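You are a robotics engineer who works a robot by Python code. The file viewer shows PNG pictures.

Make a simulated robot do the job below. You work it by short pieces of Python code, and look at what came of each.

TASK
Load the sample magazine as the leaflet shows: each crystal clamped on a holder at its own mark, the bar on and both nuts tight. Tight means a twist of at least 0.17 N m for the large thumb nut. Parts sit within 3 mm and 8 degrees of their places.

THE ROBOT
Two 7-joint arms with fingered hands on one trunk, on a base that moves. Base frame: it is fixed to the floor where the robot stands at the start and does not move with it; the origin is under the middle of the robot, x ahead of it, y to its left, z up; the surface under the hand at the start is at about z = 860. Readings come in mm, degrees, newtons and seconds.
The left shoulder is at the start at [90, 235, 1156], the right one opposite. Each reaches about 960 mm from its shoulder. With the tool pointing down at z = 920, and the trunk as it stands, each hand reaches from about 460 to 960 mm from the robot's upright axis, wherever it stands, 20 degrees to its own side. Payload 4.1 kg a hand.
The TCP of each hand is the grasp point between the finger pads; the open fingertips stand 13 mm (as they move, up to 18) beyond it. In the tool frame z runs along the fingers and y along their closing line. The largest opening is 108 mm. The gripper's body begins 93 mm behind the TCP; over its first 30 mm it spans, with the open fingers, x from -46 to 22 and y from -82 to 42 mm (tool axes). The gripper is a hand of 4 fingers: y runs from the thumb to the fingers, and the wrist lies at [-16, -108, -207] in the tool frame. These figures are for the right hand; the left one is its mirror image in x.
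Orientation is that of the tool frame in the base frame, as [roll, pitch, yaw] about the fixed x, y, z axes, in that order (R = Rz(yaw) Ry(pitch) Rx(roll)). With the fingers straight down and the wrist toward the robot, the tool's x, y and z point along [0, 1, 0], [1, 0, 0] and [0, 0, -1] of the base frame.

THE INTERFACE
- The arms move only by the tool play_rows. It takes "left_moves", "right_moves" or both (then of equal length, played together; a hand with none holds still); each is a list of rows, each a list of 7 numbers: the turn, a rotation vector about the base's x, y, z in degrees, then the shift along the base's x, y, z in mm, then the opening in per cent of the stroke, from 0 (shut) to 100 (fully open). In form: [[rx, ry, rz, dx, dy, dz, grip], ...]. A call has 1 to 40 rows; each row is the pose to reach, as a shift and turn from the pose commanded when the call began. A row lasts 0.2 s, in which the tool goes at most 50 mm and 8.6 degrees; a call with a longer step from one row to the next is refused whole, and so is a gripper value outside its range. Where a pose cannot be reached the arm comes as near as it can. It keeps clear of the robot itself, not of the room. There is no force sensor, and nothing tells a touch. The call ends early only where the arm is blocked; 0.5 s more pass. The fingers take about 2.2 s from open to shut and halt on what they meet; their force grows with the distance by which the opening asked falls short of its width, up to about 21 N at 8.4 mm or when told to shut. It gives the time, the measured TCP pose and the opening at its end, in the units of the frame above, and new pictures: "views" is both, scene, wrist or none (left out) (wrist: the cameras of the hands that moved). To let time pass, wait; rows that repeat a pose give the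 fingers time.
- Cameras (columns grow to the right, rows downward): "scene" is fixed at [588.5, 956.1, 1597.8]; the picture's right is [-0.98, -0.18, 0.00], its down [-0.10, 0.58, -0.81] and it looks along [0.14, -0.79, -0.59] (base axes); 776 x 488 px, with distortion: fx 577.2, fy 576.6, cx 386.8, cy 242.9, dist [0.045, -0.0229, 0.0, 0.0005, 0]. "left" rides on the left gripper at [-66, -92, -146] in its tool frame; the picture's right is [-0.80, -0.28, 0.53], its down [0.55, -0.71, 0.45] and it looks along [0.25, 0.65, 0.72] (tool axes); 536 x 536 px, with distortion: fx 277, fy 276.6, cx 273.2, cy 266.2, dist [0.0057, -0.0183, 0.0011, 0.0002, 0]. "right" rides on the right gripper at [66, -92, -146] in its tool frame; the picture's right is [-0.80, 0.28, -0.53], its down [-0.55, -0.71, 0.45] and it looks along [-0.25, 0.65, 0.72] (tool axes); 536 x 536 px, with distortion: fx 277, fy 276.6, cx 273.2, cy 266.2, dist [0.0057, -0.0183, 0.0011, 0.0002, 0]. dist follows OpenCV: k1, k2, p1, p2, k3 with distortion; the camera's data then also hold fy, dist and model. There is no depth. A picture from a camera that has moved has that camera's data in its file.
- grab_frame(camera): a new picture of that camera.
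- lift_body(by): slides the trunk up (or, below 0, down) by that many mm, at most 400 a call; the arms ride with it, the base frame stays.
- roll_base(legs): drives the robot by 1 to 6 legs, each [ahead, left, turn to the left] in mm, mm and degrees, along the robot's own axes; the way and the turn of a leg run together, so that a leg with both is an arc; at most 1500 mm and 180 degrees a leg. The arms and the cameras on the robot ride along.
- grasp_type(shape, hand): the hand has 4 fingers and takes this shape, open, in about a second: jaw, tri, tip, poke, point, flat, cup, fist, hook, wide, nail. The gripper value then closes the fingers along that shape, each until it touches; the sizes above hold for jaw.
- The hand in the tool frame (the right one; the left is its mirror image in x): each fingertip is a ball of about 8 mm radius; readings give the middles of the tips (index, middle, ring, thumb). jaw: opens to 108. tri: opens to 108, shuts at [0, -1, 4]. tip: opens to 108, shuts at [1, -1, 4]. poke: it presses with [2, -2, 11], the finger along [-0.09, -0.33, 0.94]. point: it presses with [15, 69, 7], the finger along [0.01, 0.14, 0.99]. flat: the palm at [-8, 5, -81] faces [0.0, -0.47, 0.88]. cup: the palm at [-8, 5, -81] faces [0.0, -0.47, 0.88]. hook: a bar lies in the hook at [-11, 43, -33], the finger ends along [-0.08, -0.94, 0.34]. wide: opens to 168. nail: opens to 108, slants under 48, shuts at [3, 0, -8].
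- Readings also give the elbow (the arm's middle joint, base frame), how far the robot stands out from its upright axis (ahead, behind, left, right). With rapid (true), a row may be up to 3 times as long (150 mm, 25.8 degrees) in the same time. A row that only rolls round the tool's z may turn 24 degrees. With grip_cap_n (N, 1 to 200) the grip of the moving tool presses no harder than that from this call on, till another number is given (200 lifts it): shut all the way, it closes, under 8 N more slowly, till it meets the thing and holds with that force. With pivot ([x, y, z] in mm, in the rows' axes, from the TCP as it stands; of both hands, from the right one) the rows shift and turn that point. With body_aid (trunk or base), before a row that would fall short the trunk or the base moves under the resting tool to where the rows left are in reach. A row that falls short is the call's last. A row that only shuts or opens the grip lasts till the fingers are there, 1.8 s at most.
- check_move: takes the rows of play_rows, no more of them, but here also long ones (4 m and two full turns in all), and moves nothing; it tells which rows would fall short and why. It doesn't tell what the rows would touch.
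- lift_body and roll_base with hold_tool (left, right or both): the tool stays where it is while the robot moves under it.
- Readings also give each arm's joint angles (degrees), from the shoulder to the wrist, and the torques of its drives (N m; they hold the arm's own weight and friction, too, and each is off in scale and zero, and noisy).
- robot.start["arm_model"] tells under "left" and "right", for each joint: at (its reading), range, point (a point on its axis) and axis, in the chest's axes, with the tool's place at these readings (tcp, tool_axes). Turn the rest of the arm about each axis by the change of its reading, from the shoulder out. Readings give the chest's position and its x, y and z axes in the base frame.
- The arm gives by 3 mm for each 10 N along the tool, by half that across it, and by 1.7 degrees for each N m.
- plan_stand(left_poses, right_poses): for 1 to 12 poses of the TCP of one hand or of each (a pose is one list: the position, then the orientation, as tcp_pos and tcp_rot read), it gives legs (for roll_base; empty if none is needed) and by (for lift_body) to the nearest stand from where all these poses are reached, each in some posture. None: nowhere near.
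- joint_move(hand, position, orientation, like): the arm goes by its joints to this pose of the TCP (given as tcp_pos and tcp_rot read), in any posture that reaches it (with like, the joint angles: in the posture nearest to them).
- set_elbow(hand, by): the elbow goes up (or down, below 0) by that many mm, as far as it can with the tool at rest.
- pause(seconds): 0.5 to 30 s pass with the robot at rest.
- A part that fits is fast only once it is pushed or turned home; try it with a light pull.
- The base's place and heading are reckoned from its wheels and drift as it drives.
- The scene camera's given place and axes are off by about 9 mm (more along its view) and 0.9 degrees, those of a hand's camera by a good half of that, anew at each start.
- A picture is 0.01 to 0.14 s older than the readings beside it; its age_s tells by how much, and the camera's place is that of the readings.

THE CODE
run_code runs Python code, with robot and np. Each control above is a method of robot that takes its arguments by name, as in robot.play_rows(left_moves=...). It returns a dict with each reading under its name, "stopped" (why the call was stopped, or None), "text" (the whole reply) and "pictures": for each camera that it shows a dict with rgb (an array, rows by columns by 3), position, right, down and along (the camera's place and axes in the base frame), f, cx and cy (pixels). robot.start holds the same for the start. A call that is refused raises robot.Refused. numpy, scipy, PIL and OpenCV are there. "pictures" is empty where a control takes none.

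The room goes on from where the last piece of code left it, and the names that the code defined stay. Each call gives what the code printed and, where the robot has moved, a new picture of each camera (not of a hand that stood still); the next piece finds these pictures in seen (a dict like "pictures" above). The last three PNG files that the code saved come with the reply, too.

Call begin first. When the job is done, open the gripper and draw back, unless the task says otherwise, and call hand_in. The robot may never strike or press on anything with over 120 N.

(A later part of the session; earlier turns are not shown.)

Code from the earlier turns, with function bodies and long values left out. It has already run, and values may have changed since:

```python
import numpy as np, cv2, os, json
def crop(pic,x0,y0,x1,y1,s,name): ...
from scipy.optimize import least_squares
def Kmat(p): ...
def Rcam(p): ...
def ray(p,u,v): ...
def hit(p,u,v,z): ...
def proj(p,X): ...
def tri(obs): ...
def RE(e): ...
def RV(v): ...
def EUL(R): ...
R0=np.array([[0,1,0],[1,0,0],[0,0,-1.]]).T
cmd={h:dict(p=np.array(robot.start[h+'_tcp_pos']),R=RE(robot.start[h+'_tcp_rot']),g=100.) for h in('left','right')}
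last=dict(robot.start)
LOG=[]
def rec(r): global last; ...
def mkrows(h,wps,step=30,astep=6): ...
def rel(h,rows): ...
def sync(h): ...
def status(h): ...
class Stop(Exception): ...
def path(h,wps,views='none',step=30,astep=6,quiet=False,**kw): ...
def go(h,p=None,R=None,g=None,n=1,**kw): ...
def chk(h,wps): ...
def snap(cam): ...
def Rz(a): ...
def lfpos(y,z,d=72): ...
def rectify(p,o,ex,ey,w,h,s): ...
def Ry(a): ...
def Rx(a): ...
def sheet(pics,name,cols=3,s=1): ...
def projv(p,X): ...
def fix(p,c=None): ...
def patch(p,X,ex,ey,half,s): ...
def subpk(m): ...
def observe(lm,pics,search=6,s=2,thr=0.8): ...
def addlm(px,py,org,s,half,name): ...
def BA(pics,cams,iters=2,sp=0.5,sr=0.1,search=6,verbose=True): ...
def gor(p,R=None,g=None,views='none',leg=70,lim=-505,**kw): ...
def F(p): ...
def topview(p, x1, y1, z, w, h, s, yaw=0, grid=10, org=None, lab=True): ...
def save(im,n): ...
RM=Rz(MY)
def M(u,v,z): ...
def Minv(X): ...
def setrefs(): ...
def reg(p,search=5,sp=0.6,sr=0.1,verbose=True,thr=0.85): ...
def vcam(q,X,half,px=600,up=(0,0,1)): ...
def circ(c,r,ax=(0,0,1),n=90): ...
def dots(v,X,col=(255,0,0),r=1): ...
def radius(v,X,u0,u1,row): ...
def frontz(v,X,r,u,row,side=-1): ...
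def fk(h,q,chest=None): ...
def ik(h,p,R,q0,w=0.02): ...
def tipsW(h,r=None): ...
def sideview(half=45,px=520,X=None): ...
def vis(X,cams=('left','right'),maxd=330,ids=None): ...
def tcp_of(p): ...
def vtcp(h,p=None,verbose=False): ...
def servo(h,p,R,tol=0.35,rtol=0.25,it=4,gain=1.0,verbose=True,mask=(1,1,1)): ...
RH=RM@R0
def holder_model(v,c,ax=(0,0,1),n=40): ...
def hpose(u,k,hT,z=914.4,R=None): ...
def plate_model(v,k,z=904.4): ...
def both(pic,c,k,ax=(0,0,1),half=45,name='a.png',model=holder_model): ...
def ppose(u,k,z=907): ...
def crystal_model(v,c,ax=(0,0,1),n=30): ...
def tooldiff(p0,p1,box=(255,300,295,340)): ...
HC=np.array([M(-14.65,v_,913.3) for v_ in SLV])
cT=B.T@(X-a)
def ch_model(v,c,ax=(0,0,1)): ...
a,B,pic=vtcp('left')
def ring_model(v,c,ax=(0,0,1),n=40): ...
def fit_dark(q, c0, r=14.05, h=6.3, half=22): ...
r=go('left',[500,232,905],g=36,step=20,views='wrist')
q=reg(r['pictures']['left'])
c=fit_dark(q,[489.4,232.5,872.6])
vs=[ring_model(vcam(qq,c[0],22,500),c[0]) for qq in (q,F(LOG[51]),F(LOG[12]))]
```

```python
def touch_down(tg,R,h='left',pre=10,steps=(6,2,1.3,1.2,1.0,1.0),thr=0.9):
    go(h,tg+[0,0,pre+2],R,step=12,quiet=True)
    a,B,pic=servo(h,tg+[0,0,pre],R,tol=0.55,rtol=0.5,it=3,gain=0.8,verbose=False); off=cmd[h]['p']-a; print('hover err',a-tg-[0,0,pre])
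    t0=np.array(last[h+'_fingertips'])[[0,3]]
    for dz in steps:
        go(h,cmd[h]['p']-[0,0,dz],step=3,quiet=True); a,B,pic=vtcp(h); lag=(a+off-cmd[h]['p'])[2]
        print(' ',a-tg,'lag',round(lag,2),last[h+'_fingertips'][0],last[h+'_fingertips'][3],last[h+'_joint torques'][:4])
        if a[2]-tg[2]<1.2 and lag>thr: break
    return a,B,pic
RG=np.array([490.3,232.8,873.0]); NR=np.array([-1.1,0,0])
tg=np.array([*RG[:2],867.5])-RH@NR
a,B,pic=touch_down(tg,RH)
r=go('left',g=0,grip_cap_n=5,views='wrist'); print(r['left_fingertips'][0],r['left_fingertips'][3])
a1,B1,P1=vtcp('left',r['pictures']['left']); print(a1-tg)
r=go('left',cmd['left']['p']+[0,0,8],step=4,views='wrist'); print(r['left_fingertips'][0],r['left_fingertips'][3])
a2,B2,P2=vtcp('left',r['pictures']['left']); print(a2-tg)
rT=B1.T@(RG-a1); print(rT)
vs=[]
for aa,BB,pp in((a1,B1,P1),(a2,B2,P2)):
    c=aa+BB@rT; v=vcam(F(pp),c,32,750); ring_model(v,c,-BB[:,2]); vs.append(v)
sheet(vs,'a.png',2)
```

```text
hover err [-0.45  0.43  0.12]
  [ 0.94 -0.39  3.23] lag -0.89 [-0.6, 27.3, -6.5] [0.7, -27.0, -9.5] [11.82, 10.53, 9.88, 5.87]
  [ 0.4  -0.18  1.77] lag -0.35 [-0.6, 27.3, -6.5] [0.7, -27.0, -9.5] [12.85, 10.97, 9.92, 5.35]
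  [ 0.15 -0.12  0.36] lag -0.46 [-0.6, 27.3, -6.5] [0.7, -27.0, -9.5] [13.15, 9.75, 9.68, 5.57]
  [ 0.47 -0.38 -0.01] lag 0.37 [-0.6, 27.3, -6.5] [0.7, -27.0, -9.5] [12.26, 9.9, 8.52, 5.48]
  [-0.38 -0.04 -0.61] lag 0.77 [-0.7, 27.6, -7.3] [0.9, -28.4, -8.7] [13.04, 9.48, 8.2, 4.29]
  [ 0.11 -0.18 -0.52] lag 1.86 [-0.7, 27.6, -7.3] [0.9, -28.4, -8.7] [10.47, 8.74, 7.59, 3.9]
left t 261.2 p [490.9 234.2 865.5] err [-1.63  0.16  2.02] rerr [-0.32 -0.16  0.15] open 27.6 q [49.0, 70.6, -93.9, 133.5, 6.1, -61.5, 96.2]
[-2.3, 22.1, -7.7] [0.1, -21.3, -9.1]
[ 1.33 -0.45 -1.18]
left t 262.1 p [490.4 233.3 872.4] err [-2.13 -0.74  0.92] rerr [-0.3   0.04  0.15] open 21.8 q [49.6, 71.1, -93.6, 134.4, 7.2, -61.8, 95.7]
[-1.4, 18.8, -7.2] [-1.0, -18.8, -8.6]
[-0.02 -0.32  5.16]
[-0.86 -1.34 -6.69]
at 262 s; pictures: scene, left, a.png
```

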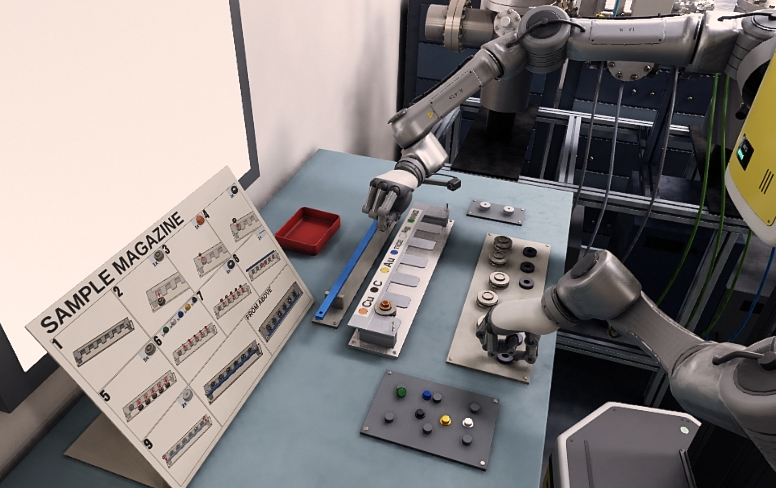

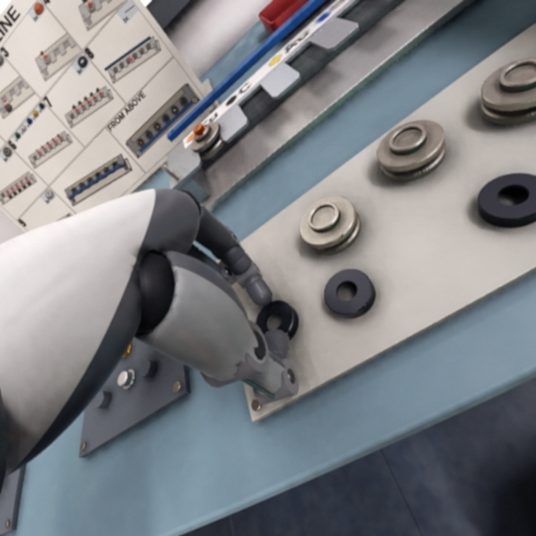

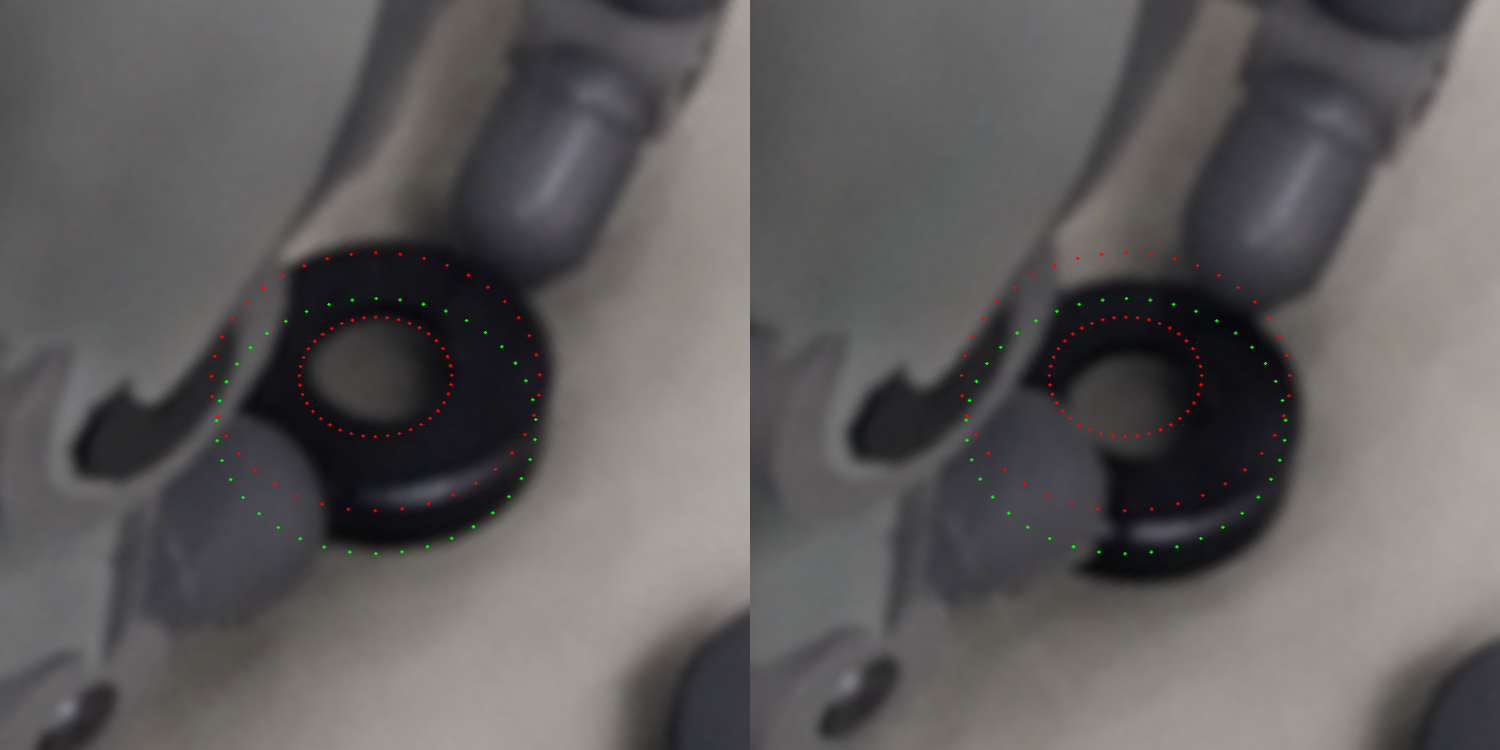

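```python
go('left',g=34,quiet=True)
r=go('left',cmd['left']['p']+[0,0,22],step=8,views='wrist'); q=reg(r['pictures']['left'])
c=fit_dark(q,RG,r=14.3,h=6.8); print(c); RG=c[0]
tg=np.array([*RG[:2],867.3])-RH@NR
a,B,pic=touch_down(tg,RH,thr=0.5)
r=go('left',g=0,grip_cap_n=8); print(r['left_fingertips'][0],r['left_fingertips'][3])
for i in range(3):
    r=rec(robot.pause(seconds=0.6)); print(r['left_opening'],r['left_fingertips'][0],r['left_fingertips'][3])
a1,B1,P1=vtcp('left'); print(a1-tg)
rT=B1.T@(RG-a1); print(rT)
v=vcam(F(P1),RG,32,750); ring_model(v,RG); save(v['rgb'],'a.png')
```

```text
left t 264.6 p [490.4 234.1 895.6] err [-2.13  0.06  2.12] rerr [-0.3   0.04  0.15] open 36.8 q [51.4, 72.7, -92.7, 137.2, 10.1, -63.1, 94.8]
reg 129 35 rms 0.07 [ 0.2   0.12  0.34  0.09 -0.01  0.05]
(array([491.46, 232.22, 873.  ]), np.float64(0.24), 81, 0.14)
hover err [-0.02  0.94  1.15]
  [-0.63  0.88  4.36] lag -0.79 [-0.8, 26.1, -7.7] [0.8, -25.5, -8.3] [12.73, 10.32, 9.6, 5.65]
  [-0.03  0.3   2.4 ] lag -0.75 [-0.8, 26.1, -7.7] [0.8, -25.5, -8.3] [12.64, 9.82, 9.23, 5.17]
  [0.11 0.35 0.77] lag -1.08 [-0.8, 26.1, -7.7] [0.8, -25.5, -8.3] [12.52, 10.07, 9.31, 4.89]
  [-0.74  0.61 -0.24] lag -0.89 [-0.8, 26.1, -7.7] [0.8, -25.5, -8.3] [13.44, 9.74, 9.64, 5.12]
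  [-0.64  0.65 -0.39] lag -0.04 [-0.8, 26.1, -7.7] [0.8, -25.5, -8.3] [12.15, 10.2, 8.63, 5.62]
  [-0.38  0.71 -0.52] lag 0.84 [-0.9, 24.6, -7.7] [0.8, -25.5, -8.3] [11.01, 8.92, 8.02, 4.44]
left t 273.1 p [492.5 232.8 865.8] err [-0.77 -1.46  1.84] rerr [-0.2   0.03  0.15] open 26.5 q [48.7, 70.3, -93.8, 133.1, 6.1, -61.3, 96.1]
[-2.4, 20.3, -8.6] [-0.4, -20.0, -8.2]
26.4 [-2.4, 20.3, -8.6] [0.4, -19.3, -10.6]
26.4 [-2.4, 20.3, -8.6] [0.4, -19.3, -10.6]
26.1 [-2.4, 20.3, -8.6] [0.4, -19.3, -10.6]
[-0.24 -0.16 -1.15]
[-0.94  0.22 -6.84]
at 275 s; pictures: scene, left, a.png
```

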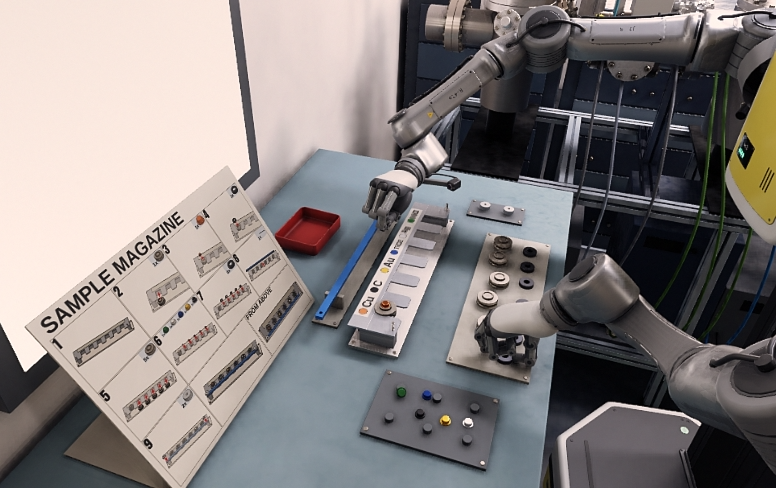

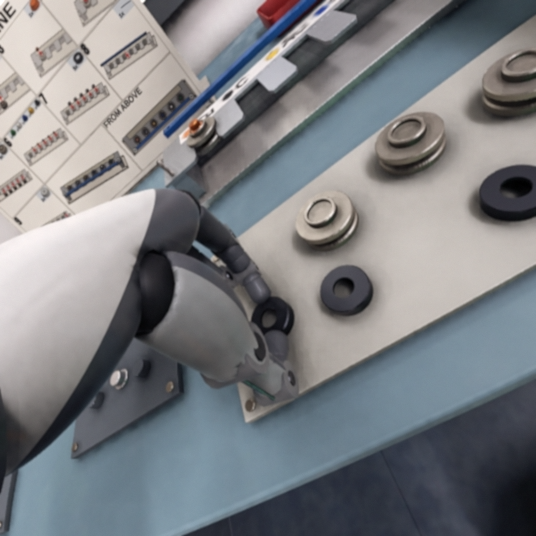

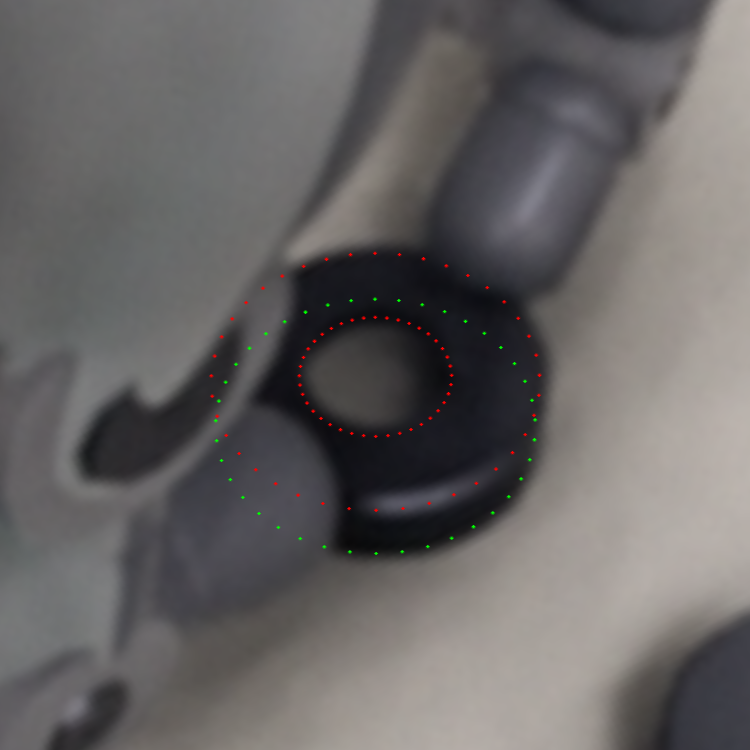

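```python
vs=[]
for dz in (3,3,4):
    r=go('left',cmd['left']['p']+[0,0,dz],step=2,views='wrist',quiet=True)
    a2,B2,P2=vtcp('left',r['pictures']['left']); print(a2-tg,r['left_opening'],r['left_fingertips'][0],r['left_fingertips'][3])
    c=a2+B2@rT; v=vcam(F(P2),c,30,520); ring_model(v,c,-B2[:,2]); vs.append(v)
sheet(vs,'a.png',3)
```

```text
[0.2  0.04 1.8 ] 24.4 [-2.4, 19.2, -8.8] [-0.1, -19.1, -9.1]
[-0.56  0.35  3.54] 22.4 [-1.7, 17.8, -7.8] [-1.2, -18.7, -9.4]
[0.11 0.17 7.68] 19.6 [-1.7, 17.8, -7.8] [0.2, -17.9, -7.3]
at 278 s; pictures: scene, left, a.png
```

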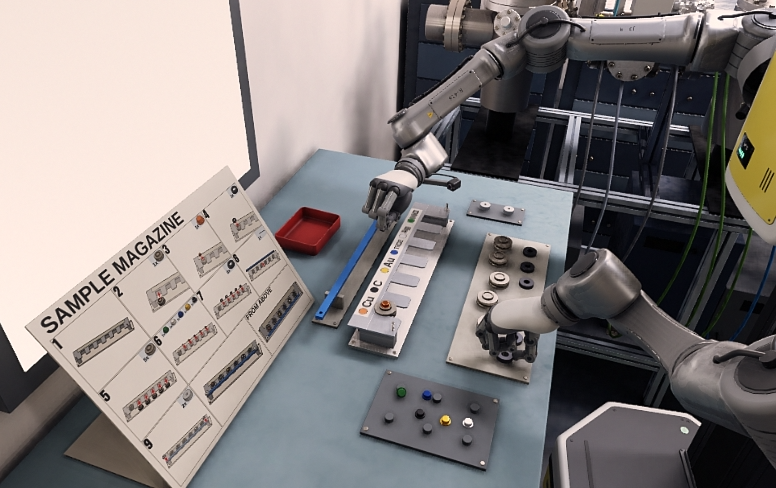

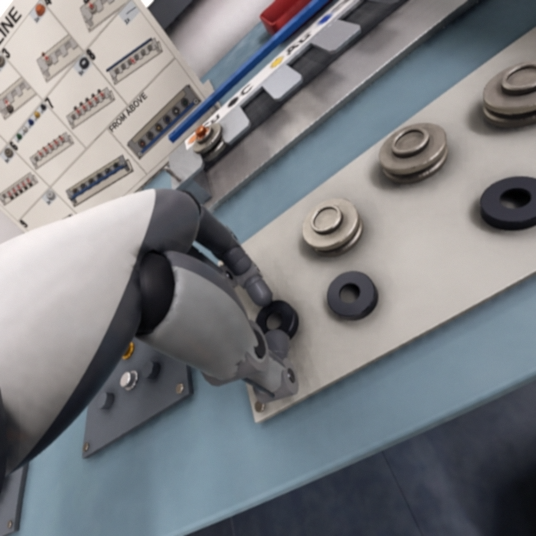

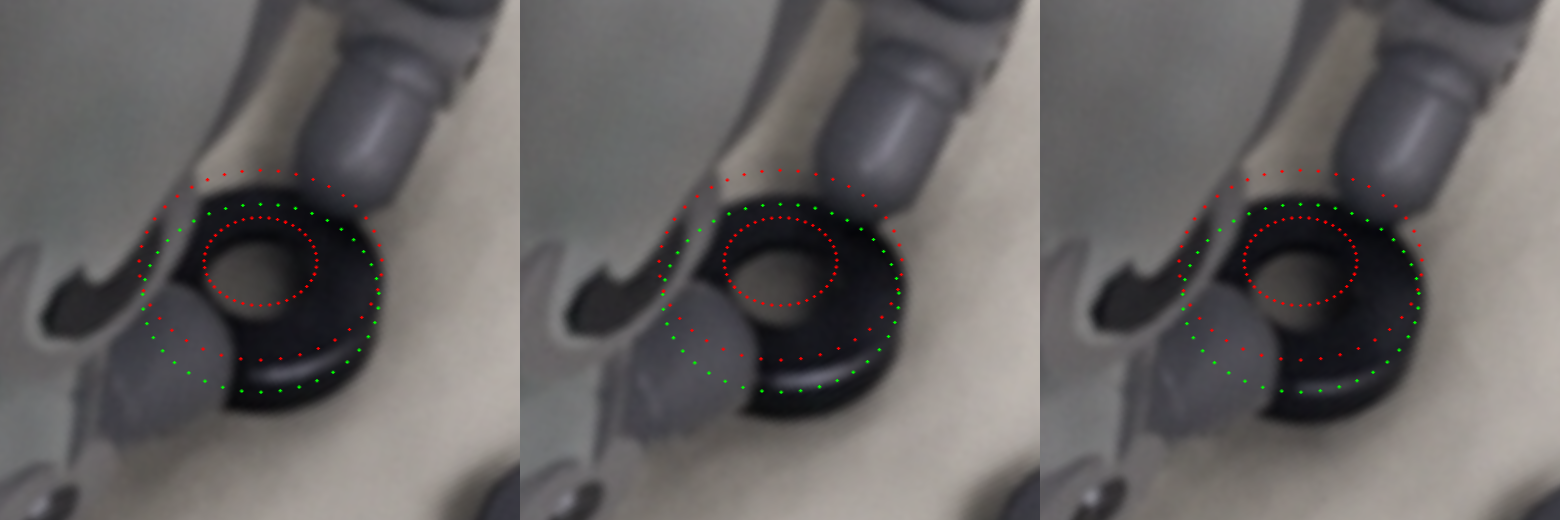

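```python
go('left',cmd['left']['p']-[0,0,3.5],step=1.5,quiet=True)
go('left',g=34,quiet=True)
r=go('left',cmd['left']['p']+[0,0,40],step=8,views='wrist'); q=reg(r['pictures']['left'])
c=fit_dark(q,RG,r=14.3,h=6.8); print(c); RG=c[0]
rec(robot.grasp_type(shape='tip',hand='left')); cmd['left']['g']=100
go('left',g=33); 
TR=np.array([0.4,0,0])
tg=np.array([*RG[:2],878.2])-RH@TR
a,B,pic=touch_down(tg,RH,thr=0.9,steps=(6,2,1.3,1.2,1,1,1))
r=go('left',g=0,grip_cap_n=6); print(r['left_fingertips'][0],r['left_fingertips'][3])
r=rec(robot.pause(seconds=0.8)); print(r['left_opening'],r['left_fingertips'][0],r['left_fingertips'][3])
a1,B1,P1=vtcp('left'); print(a1-tg)
rT=B1.T@(RG-a1); print(rT)
vs=[ring_model(vcam(F(P1),RG,30,520),RG)]
for dz in (4,4):
    r=go('left',cmd['left']['p']+[0,0,dz],step=2,views='wrist',quiet=True)
    a2,B2,P2=vtcp('left',r['pictures']['left']); print(a2-tg,r['left_opening'],r['left_fingertips'][0],r['left_fingertips'][3])
    c=a2+B2@rT; v=vcam(F(P2),c,30,520); ring_model(v,c,-B2[:,2]); vs.append(v)
sheet(vs,'a.png',3)
```

```text
left t 281.9 p [491.6 234.1 913. ] err [-1.67 -0.16  2.54] rerr [-0.2   0.03  0.15] open 36.4 q [52.4, 73.8, -91.6, 138.8, 12.2, -63.8, 94.0]
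reg 144 32 rms 0.06 [-0.37  0.15  0.28  0.03 -0.01  0.05]
(array([491.61, 232.51, 873.  ]), np.float64(0.1), 92, 0.15)
left t 285.2 p [491.6 234.1 912.8] err [-1.67 -0.16  2.34] rerr [-0.18  0.13  0.15] open 35.9 q [52.4, 73.7, -91.6, 138.8, 12.2, -63.8, 94.0]
hover err [ 0.26 -0.16  0.49]
  [-0.7  -0.6   4.16] lag -0.34 [-0.5, 24.7, 3.7] [2.3, -27.0, 2.3] [13.5, 10.51, 9.13, 5.05]
  [-0.59 -0.73  2.37] lag -0.12 [-0.5, 24.7, 3.7] [2.3, -27.0, 2.3] [12.99, 9.8, 9.48, 5.26]
  [-0.65 -0.98  1.64] lag 0.45 [-0.5, 24.7, 3.7] [2.3, -27.0, 2.3] [12.68, 9.94, 9.6, 5.22]
  [-0.53 -0.93  1.46] lag 1.47 [-1.4, 25.1, 4.5] [2.3, -27.0, 2.3] [11.66, 10.81, 8.75, 4.3]
  [-0.24 -0.91  1.28] lag 2.29 [-1.4, 25.1, 4.5] [2.3, -27.0, 2.3] [11.0, 10.09, 7.33, 3.55]
  [-0.17 -1.06  1.19] lag 3.2 [0.0, 25.5, 4.6] [2.3, -27.0, 2.3] [10.43, 10.06, 6.1, 2.15]
left t 290.4 p [492.6 231.7 879.3] err [-0.34 -0.17  4.47] rerr [-0.17 -0.48 -0.05] open 24.8 q [50.1, 71.0, -93.5, 134.9, 7.5, -62.5, 95.5]
[0.3, 23.0, 5.9] [1.0, -19.9, 2.3]
23.8 [0.3, 19.9, 3.5] [1.4, -18.7, 3.5]
[ 0.74 -0.33  1.26]
[ 0.62 -0.82  6.46]
[-0.36 -0.44  2.8 ] 23.2 [0.4, 19.6, 4.0] [1.2, -18.3, 3.8]
[-0.52 -0.43  6.37] 17.8 [-0.9, 12.5, 4.0] [-0.6, -13.6, 1.5]
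at 293 s; pictures: scene, left, a.png
```

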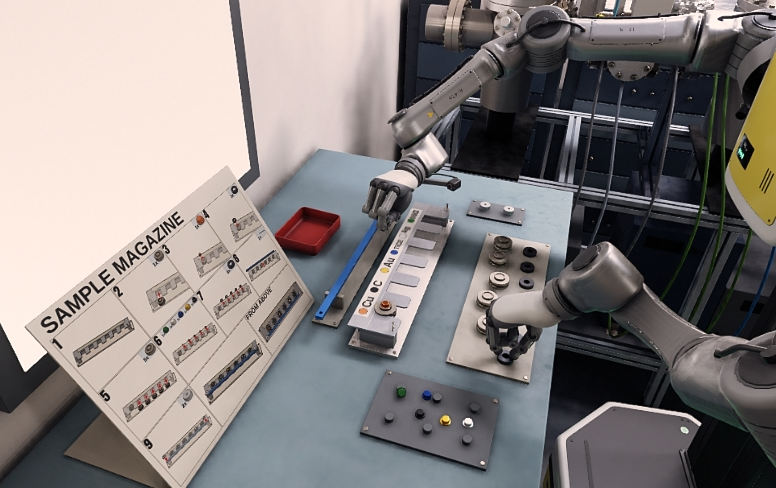

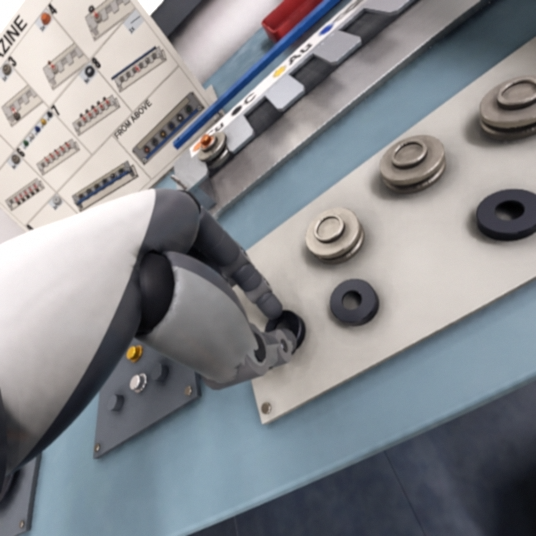

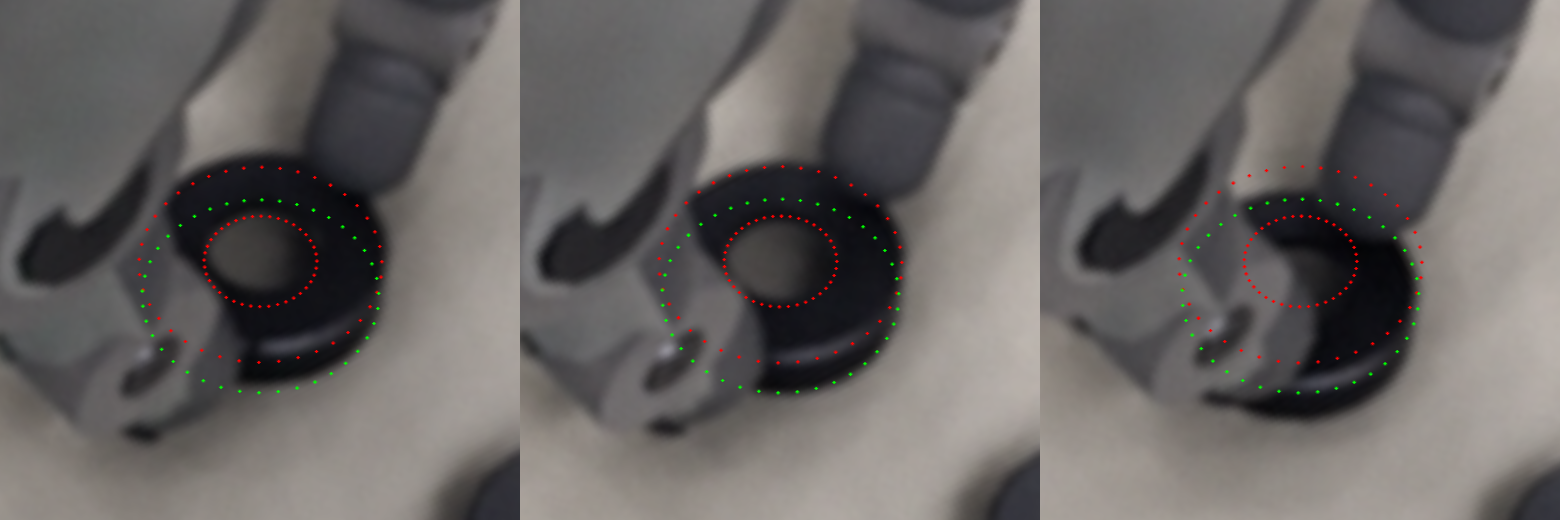

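```python
go('left',cmd['left']['p']+[0,0,3],g=20,quiet=True)
go('left',g=34,quiet=True)
r=go('left',cmd['left']['p']+[0,0,30],step=8,views='wrist'); q=reg(r['pictures']['left'])
c=fit_dark(q,RG,r=14.3,h=6.8); print(c); RG=c[0]
rec(robot.grasp_type(shape='nail',hand='left')); cmd['left']['g']=100
go('left',g=34)
RN=RM@Ry(-1.5)@R0
tg=np.array([*RG[:2],867.0])-RN@NR
a,B,pic=touch_down(tg,RN,thr=0.5,steps=(6,2,1.3,1.0,.8,.8,.8))
r=go('left',g=0,grip_cap_n=3); print(r['left_fingertips'][0],r['left_fingertips'][3])
r=rec(robot.pause(seconds=0.8)); print(r['left_opening'],r['left_fingertips'][0],r['left_fingertips'][3])
a1,B1,P1=vtcp('left'); print(a1-tg)
rT=B1.T@(RG-a1); print(rT)
vs=[ring_model(vcam(F(P1),RG,30,520),RG)]
for dz in (4,4,3,0,0):
    if dz: r=go('left',cmd['left']['p']+[0,0,dz],step=4,quiet=True)
    else: r=rec(robot.pause(seconds=4))
    a2,B2,P2=vtcp('left'); print(a2-tg,r['left_opening'],r['left_fingertips'][0],r['left_fingertips'][3])
    c=a2+B2@rT; v=vcam(F(P2),c,30,520); ring_model(v,c,-B2[:,2]); vs.append(v)
sheet(vs,'a.png',3)
```

```text
left t 296.0 p [490.5 232.7 916.8] err [-2.44  0.83  0.97] rerr [0.11 0.09 0.15] open 35.8 q [53.5, 73.9, -91.7, 139.6, 13.2, -64.8, 93.7]
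reg 156 34 rms 0.06 [ 0.84  0.34 -0.23  0.07 -0.   -0.04]
(array([490.1 , 233.69, 873.  ]), np.float64(0.25), 91, 0.16)
left t 299.5 p [490.5 232.6 916.7] err [-2.44  0.73  0.87] rerr [0.11 0.09 0.15] open 36.5 q [53.5, 73.8, -91.7, 139.6, 13.2, -64.8, 93.8]
hover err [ 0.57 -0.44 -0.35]
  [0.4  0.54 3.83] lag 0.19 [-0.8, 25.7, -6.7] [0.8, -27.2, -9.5] [12.76, 10.22, 9.2, 5.76]
  [-0.63 -0.14  2.01] lag 0.36 [-0.8, 25.7, -6.7] [0.8, -27.2, -9.5] [12.61, 10.08, 8.93, 5.64]
  [-0.02 -0.58  0.4 ] lag 0.05 [-0.8, 25.7, -6.7] [0.8, -27.2, -9.5] [12.78, 10.69, 9.23, 5.91]
  [-0.15  0.32 -0.49] lag 0.17 [-0.8, 25.7, -6.7] [0.9, -27.4, -9.3] [11.43, 10.02, 8.82, 5.49]
  [-0.04 -0.13 -0.66] lag 0.79 [-1.2, 25.7, -7.6] [0.9, -27.4, -9.3] [12.02, 10.17, 7.94, 4.88]
left t 307.1 p [490.5 234.6 867.4] err [-1.7  -0.15  2.89] rerr [-0.09  0.11 -0.05] open 25.9 q [46.7, 70.2, -92.8, 132.8, 3.6, -61.5, 96.0]
[-0.9, 19.4, -7.7] [-0.1, -22.4, -9.1]
24.5 [-2.0, 20.2, -8.4] [-0.5, -21.8, -8.9]
[ 0.07 -0.1  -0.71]
[-1.02  0.09 -6.71]
[-0.08  0.79  2.41] 23.8 [-2.0, 20.2, -8.4] [-0.5, -21.8, -8.9]
[ 0.6  -0.3   6.83] 23.8 [-2.0, 20.2, -8.4] [-0.5, -21.8, -8.9]
[ 0.5  -0.33  9.96] 23.8 [-2.0, 20.2, -8.4] [-0.5, -21.8, -8.9]
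[ 0.55 -0.1   9.75] 24.2 [-2.0, 19.4, -7.0] [-0.5, -21.8, -8.9]
[ 0.59 -0.13  9.87] 0.0 [-3.7, 5.1, -7.4] [-1.7, -6.7, -8.7]
at 318 s; pictures: scene, left, a.png
```

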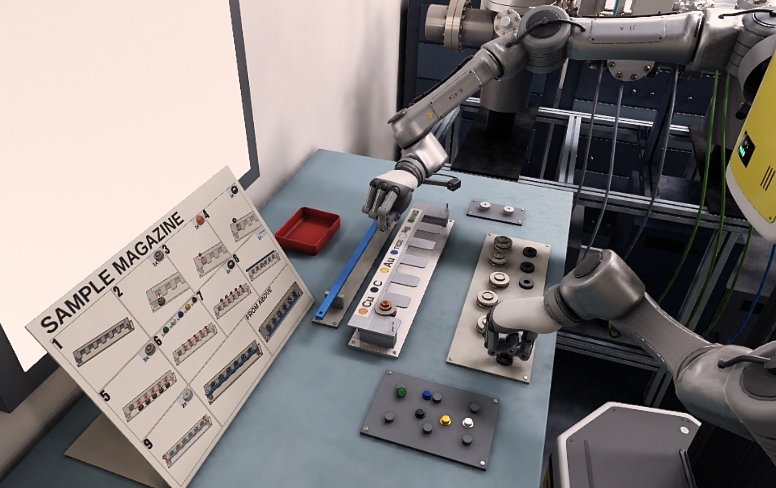

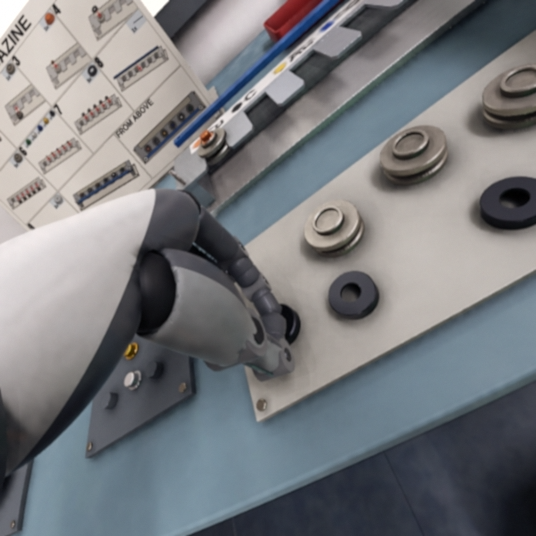

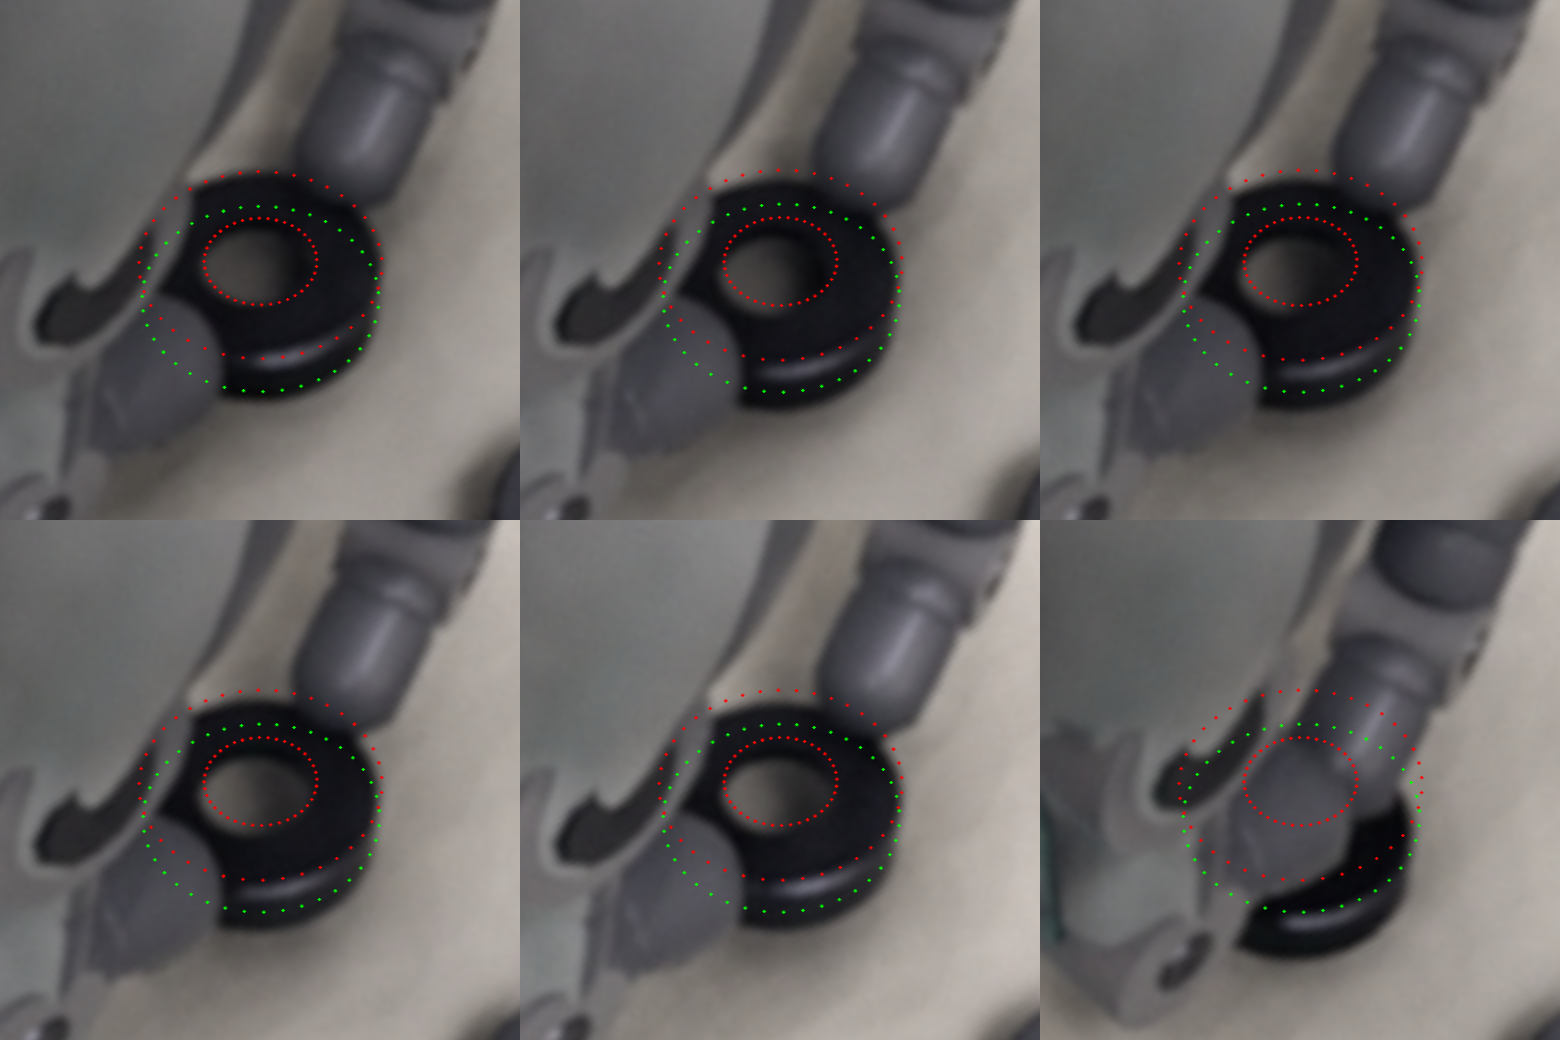

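```python
go('left',cmd['left']['p']+[0,0,10],g=10,quiet=True)
go('left',g=31,quiet=True)
r=go('left',[505,245,935],RH,step=10,views='wrist'); PA=r['pictures']['left']; q=reg(PA)
c=fit_dark(q,RG,r=14.3,h=6.8); print(c); RG=c[0]
r=rec(robot.lift_body(by=80,hold_tool='both')); status('left');status('right'); print(r['right_elbow'],r['trunk travel left (down, up)'])
r=go('left',[490,60,950],Rz(-15)@R0,step=25,views='wrist'); PB=r['pictures']['left']; reg(PB)
save(np.vstack([topview(F(p),520,290,866.2,440,130,3.5) for p in (PA,PB,LOG[25])]),'a.png')
```

```text
left t 321.0 p [502.7 245.7 936.5] err [-2.3  0.7  1.5] rerr [ 0.1  -0.01 -0.25] open 33.1 q [55.9, 76.9, -90.8, 139.6, 17.1, -62.0, 91.6]
reg 172 35 rms 0.06 [1.44 0.85 0.35 0.03 0.01 0.01]
(array([491.57, 234.56, 873.  ]), np.float64(0.14), 92, 0.14)
left t 322.9 p [502.6 245.6 936.1] err [-2.4  0.6  1.1] rerr [ 0.1  -0.01 -0.25] open 33.1 q [48.7, 70.6, -93.8, 130.3, 6.3, -58.4, 95.2]
right t 322.9 p [745.5  70.5 973.5] err [ 0.5  0.5 -1.5] rerr [ 0.16  0.15 -0.  ] open 0.1 q [76.2, 21.9, -110.0, 40.7, -131.6, -45.9, -130.4]
[463.2, -263.5, 1267.4] [-855.0, 85.0]
left t 325.0 p [487.7  58.6 951.1] err [-2.3 -1.4  1.1] rerr [ 0.03  0.1  -0.1 ] open 33.1 q [56.2, 44.8, -94.4, 130.5, 12.4, -78.9, 95.8]
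reg 173 6 rms 0.07 [ 0.48  0.74  0.28  0.06 -0.03  0.05]
at 325 s; pictures: scene, left, a.png
```

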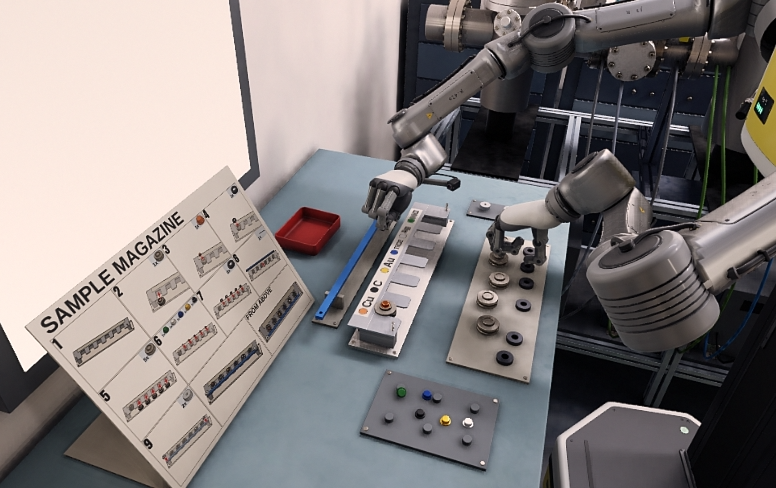

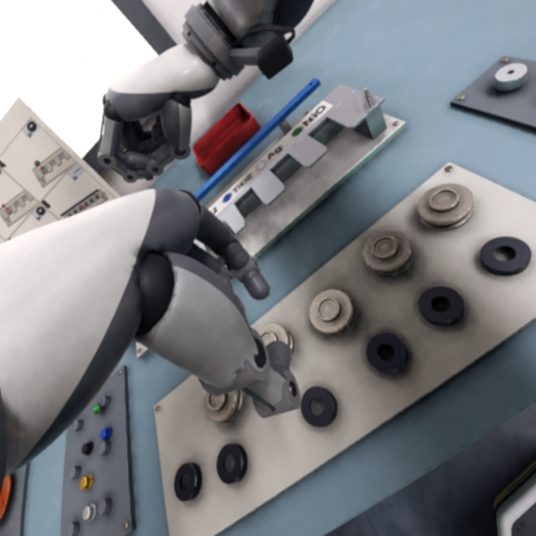

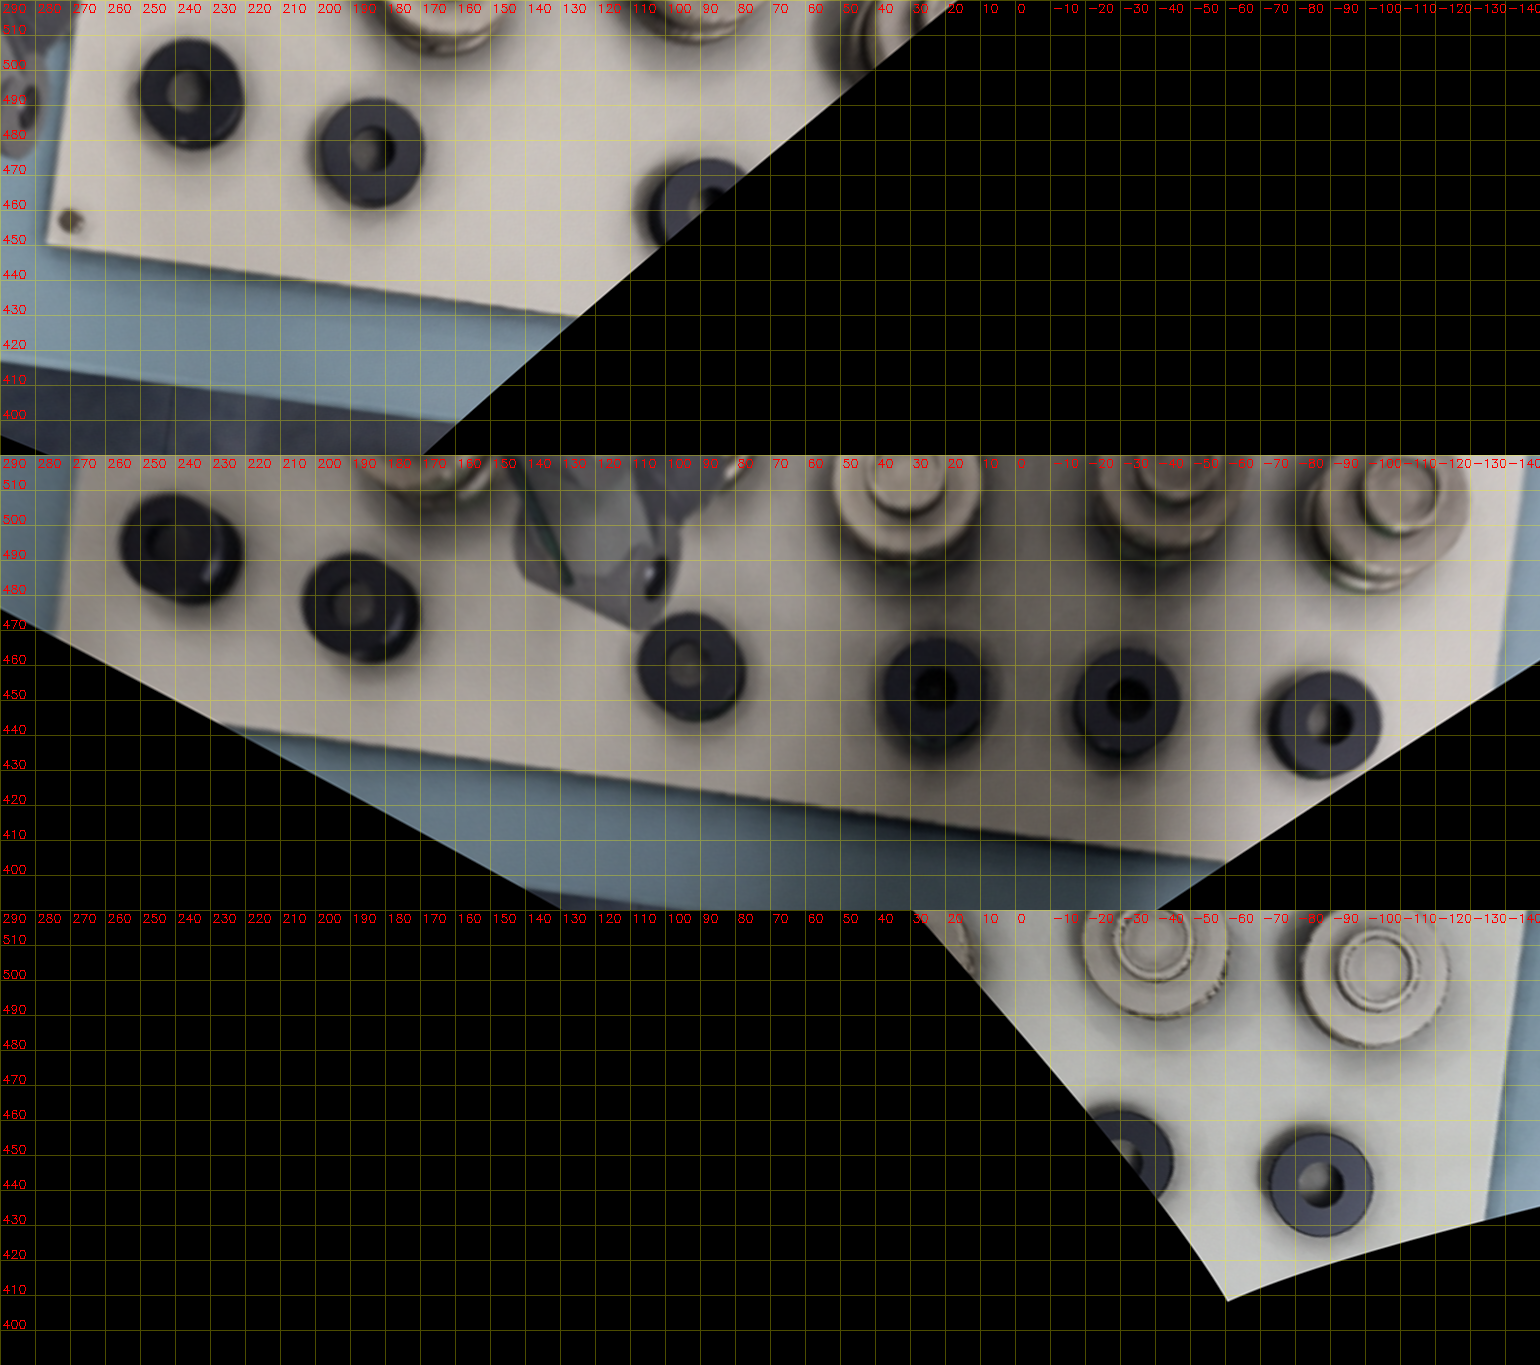

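```python
UE=Minv([450.3,276.5,0])[0]; print(UE,Minv([403.5,-60,0]),Minv(RG))
RINGS=[RG]+[fit_dark(F(PB),[x,y,873.],r=14.3,h=6.8)[0] for x,y in((476,184),(459,91),(451,22),(448,-31),(442,-87))]; print(np.array(RINGS))
def slide_ring(RG,d=10.):
    go('left',np.array([*RG[:2],915]),RN,g=34,step=25,quiet=True)
    tg=np.array([*RG[:2],867.0])-RN@NR
    go('left',tg+[0,0,14],step=12,quiet=True)
    a,B,pic=servo('left',tg+[0,0,12],RN,tol=0.7,rtol=0.5,it=2,gain=0.8,verbose=False)
    go('left',cmd['left']['p']+(tg+[0,0,1.0]-a)*[0,0,1],step=4,quiet=True)
    go('left',g=0,grip_cap_n=3,quiet=True); rec(robot.pause(seconds=0.5)); print('pinch',last['left_opening'])
    du=UE+d-Minv(RG)[0]
    go('left',cmd['left']['p']+RM@[du,0,0],step=5); print(last['left_fingertips'][0],last['left_fingertips'][3])
    go('left',g=32,quiet=True)
    r=go('left',cmd['left']['p']+[0,0,28],step=8,views='wrist',quiet=True); q=reg(r['pictures']['left'])
    c=fit_dark(q,RG+RM@[du,0,0],r=14.3,h=6.8); print(c,'inside edge',Minv(c[0])[0]-UE)
    save(ring_model(vcam(q,c[0],35,700),c[0])['rgb'],'a.png')
    return c[0]
RG=slide_ring(RG)
```

```text
-280.67984399133024 [-281.08 -135.97    0.  ] [-234.06  167.86  873.  ]
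[[491.57 234.56 873.  ]
 [474.85 184.29 873.  ]
 [458.07  91.15 873.  ]
 [450.85  22.71 873.  ]
 [447.99 -30.68 873.  ]
 [441.78 -86.61 873.  ]]
pinch 21.5
left t 334.2 p [457.3 240.2 870.7] err [-0.22 -0.69  3.43] rerr [ 0.04 -0.41 -0.25] open 21.4 q [38.0, 66.4, -95.3, 125.7, -9.1, -58.9, 100.7]
[-2.9, 18.5, -6.8] [0.2, -20.1, -9.0]
reg 176 35 rms 0.07 [-0.32  0.63 -1.11 -0.02 -0.09  0.09]
(array([455.93, 238.89, 873.  ]), np.float64(0.24), 80, 0.16) inside edge 10.711784175589457
at 337 s; pictures: scene, left, a.png
```

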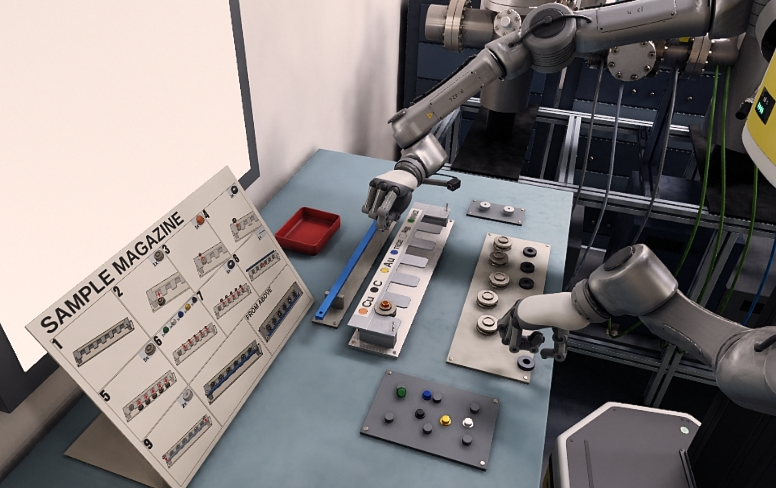

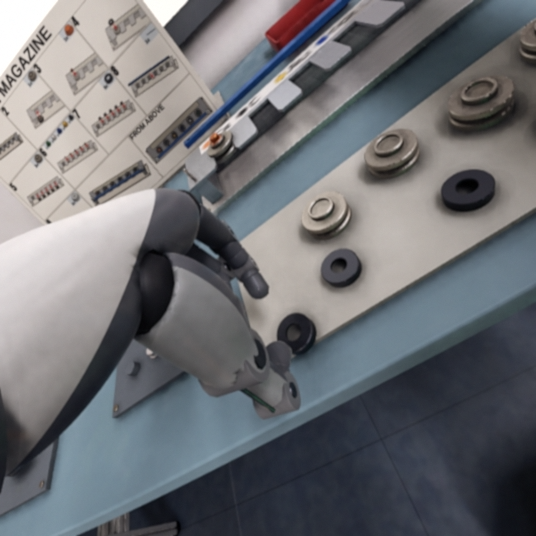

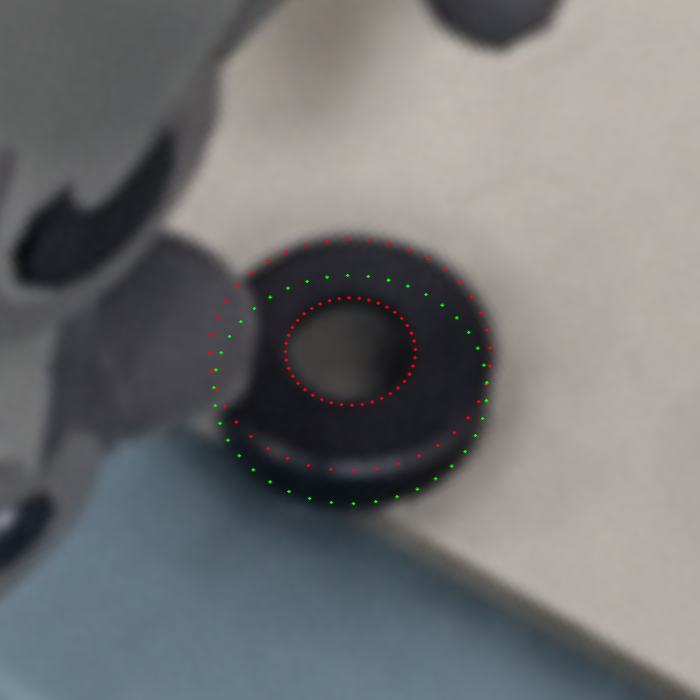

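```python
RK=RM@Ry(-5.5)@R0
def grasp_ring(RG,cap=5,wait=6):
    tg=RG-RK@np.array([-1.1,0,-8.2]); tg[2]=864.6
    a,B,pic=touch_down(tg,RK,pre=13,thr=0.7,steps=(9,2,1.3,1.0,.8,.8,.8))
    r=go('left',g=0,grip_cap_n=cap,quiet=True)
    r=rec(robot.pause(seconds=0.8)); print(r['left_opening'],r['left_fingertips'][0],r['left_fingertips'][3])
    a1,B1,P1=vtcp('left'); print(a1-tg)
    rT=B1.T@(RG-a1); print(rT)
    vs=[ring_model(vcam(F(P1),RG,30,520),RG)]
    for dz in (7,0):
        if dz: r=go('left',cmd['left']['p']+[0,0,dz]+RM@[2,0,0],step=4,quiet=True)
        else: r=rec(robot.pause(seconds=wait))
        a2,B2,P2=vtcp('left'); print(a2-tg,r['left_opening'],r['left_fingertips'][0],r['left_fingertips'][3])
        c=a2+B2@rT; v=vcam(F(P2),c,30,520); ring_model(v,c); vs.append(v)
    sheet(vs,'a.png',3); return rT
rT=grasp_ring(RG,wait=12)
```

```text
hover err [-0.35  0.54 -0.66]
  [-0.06 -0.37  4.29] lag 0.95 [-0.8, 25.4, -8.3] [1.0, -25.9, -9.5] [10.61, 11.44, 7.79, 6.52]
  [-0.34 -0.39  2.44] lag 1.1 [-0.8, 25.4, -8.3] [1.0, -25.9, -9.5] [10.26, 10.77, 7.71, 6.93]
  [-0.19 -0.17  1.01] lag 0.97 [-0.8, 25.4, -8.3] [1.0, -25.9, -9.5] [10.35, 11.01, 7.98, 6.9]
25.4 [-1.9, 19.3, -7.7] [0.5, -21.5, -9.0]
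[-0.16 -0.25  0.99]
[-0.8   0.08 -7.45]
[ 1.58 -0.3   7.47] 22.0 [-2.5, 18.2, -7.2] [-1.6, -19.2, -10.0]
[ 1.65 -0.4   7.57] 20.4 [-2.5, 18.2, -7.2] [-0.5, -18.8, -8.6]
at 356 s; pictures: scene, left, a.png
```

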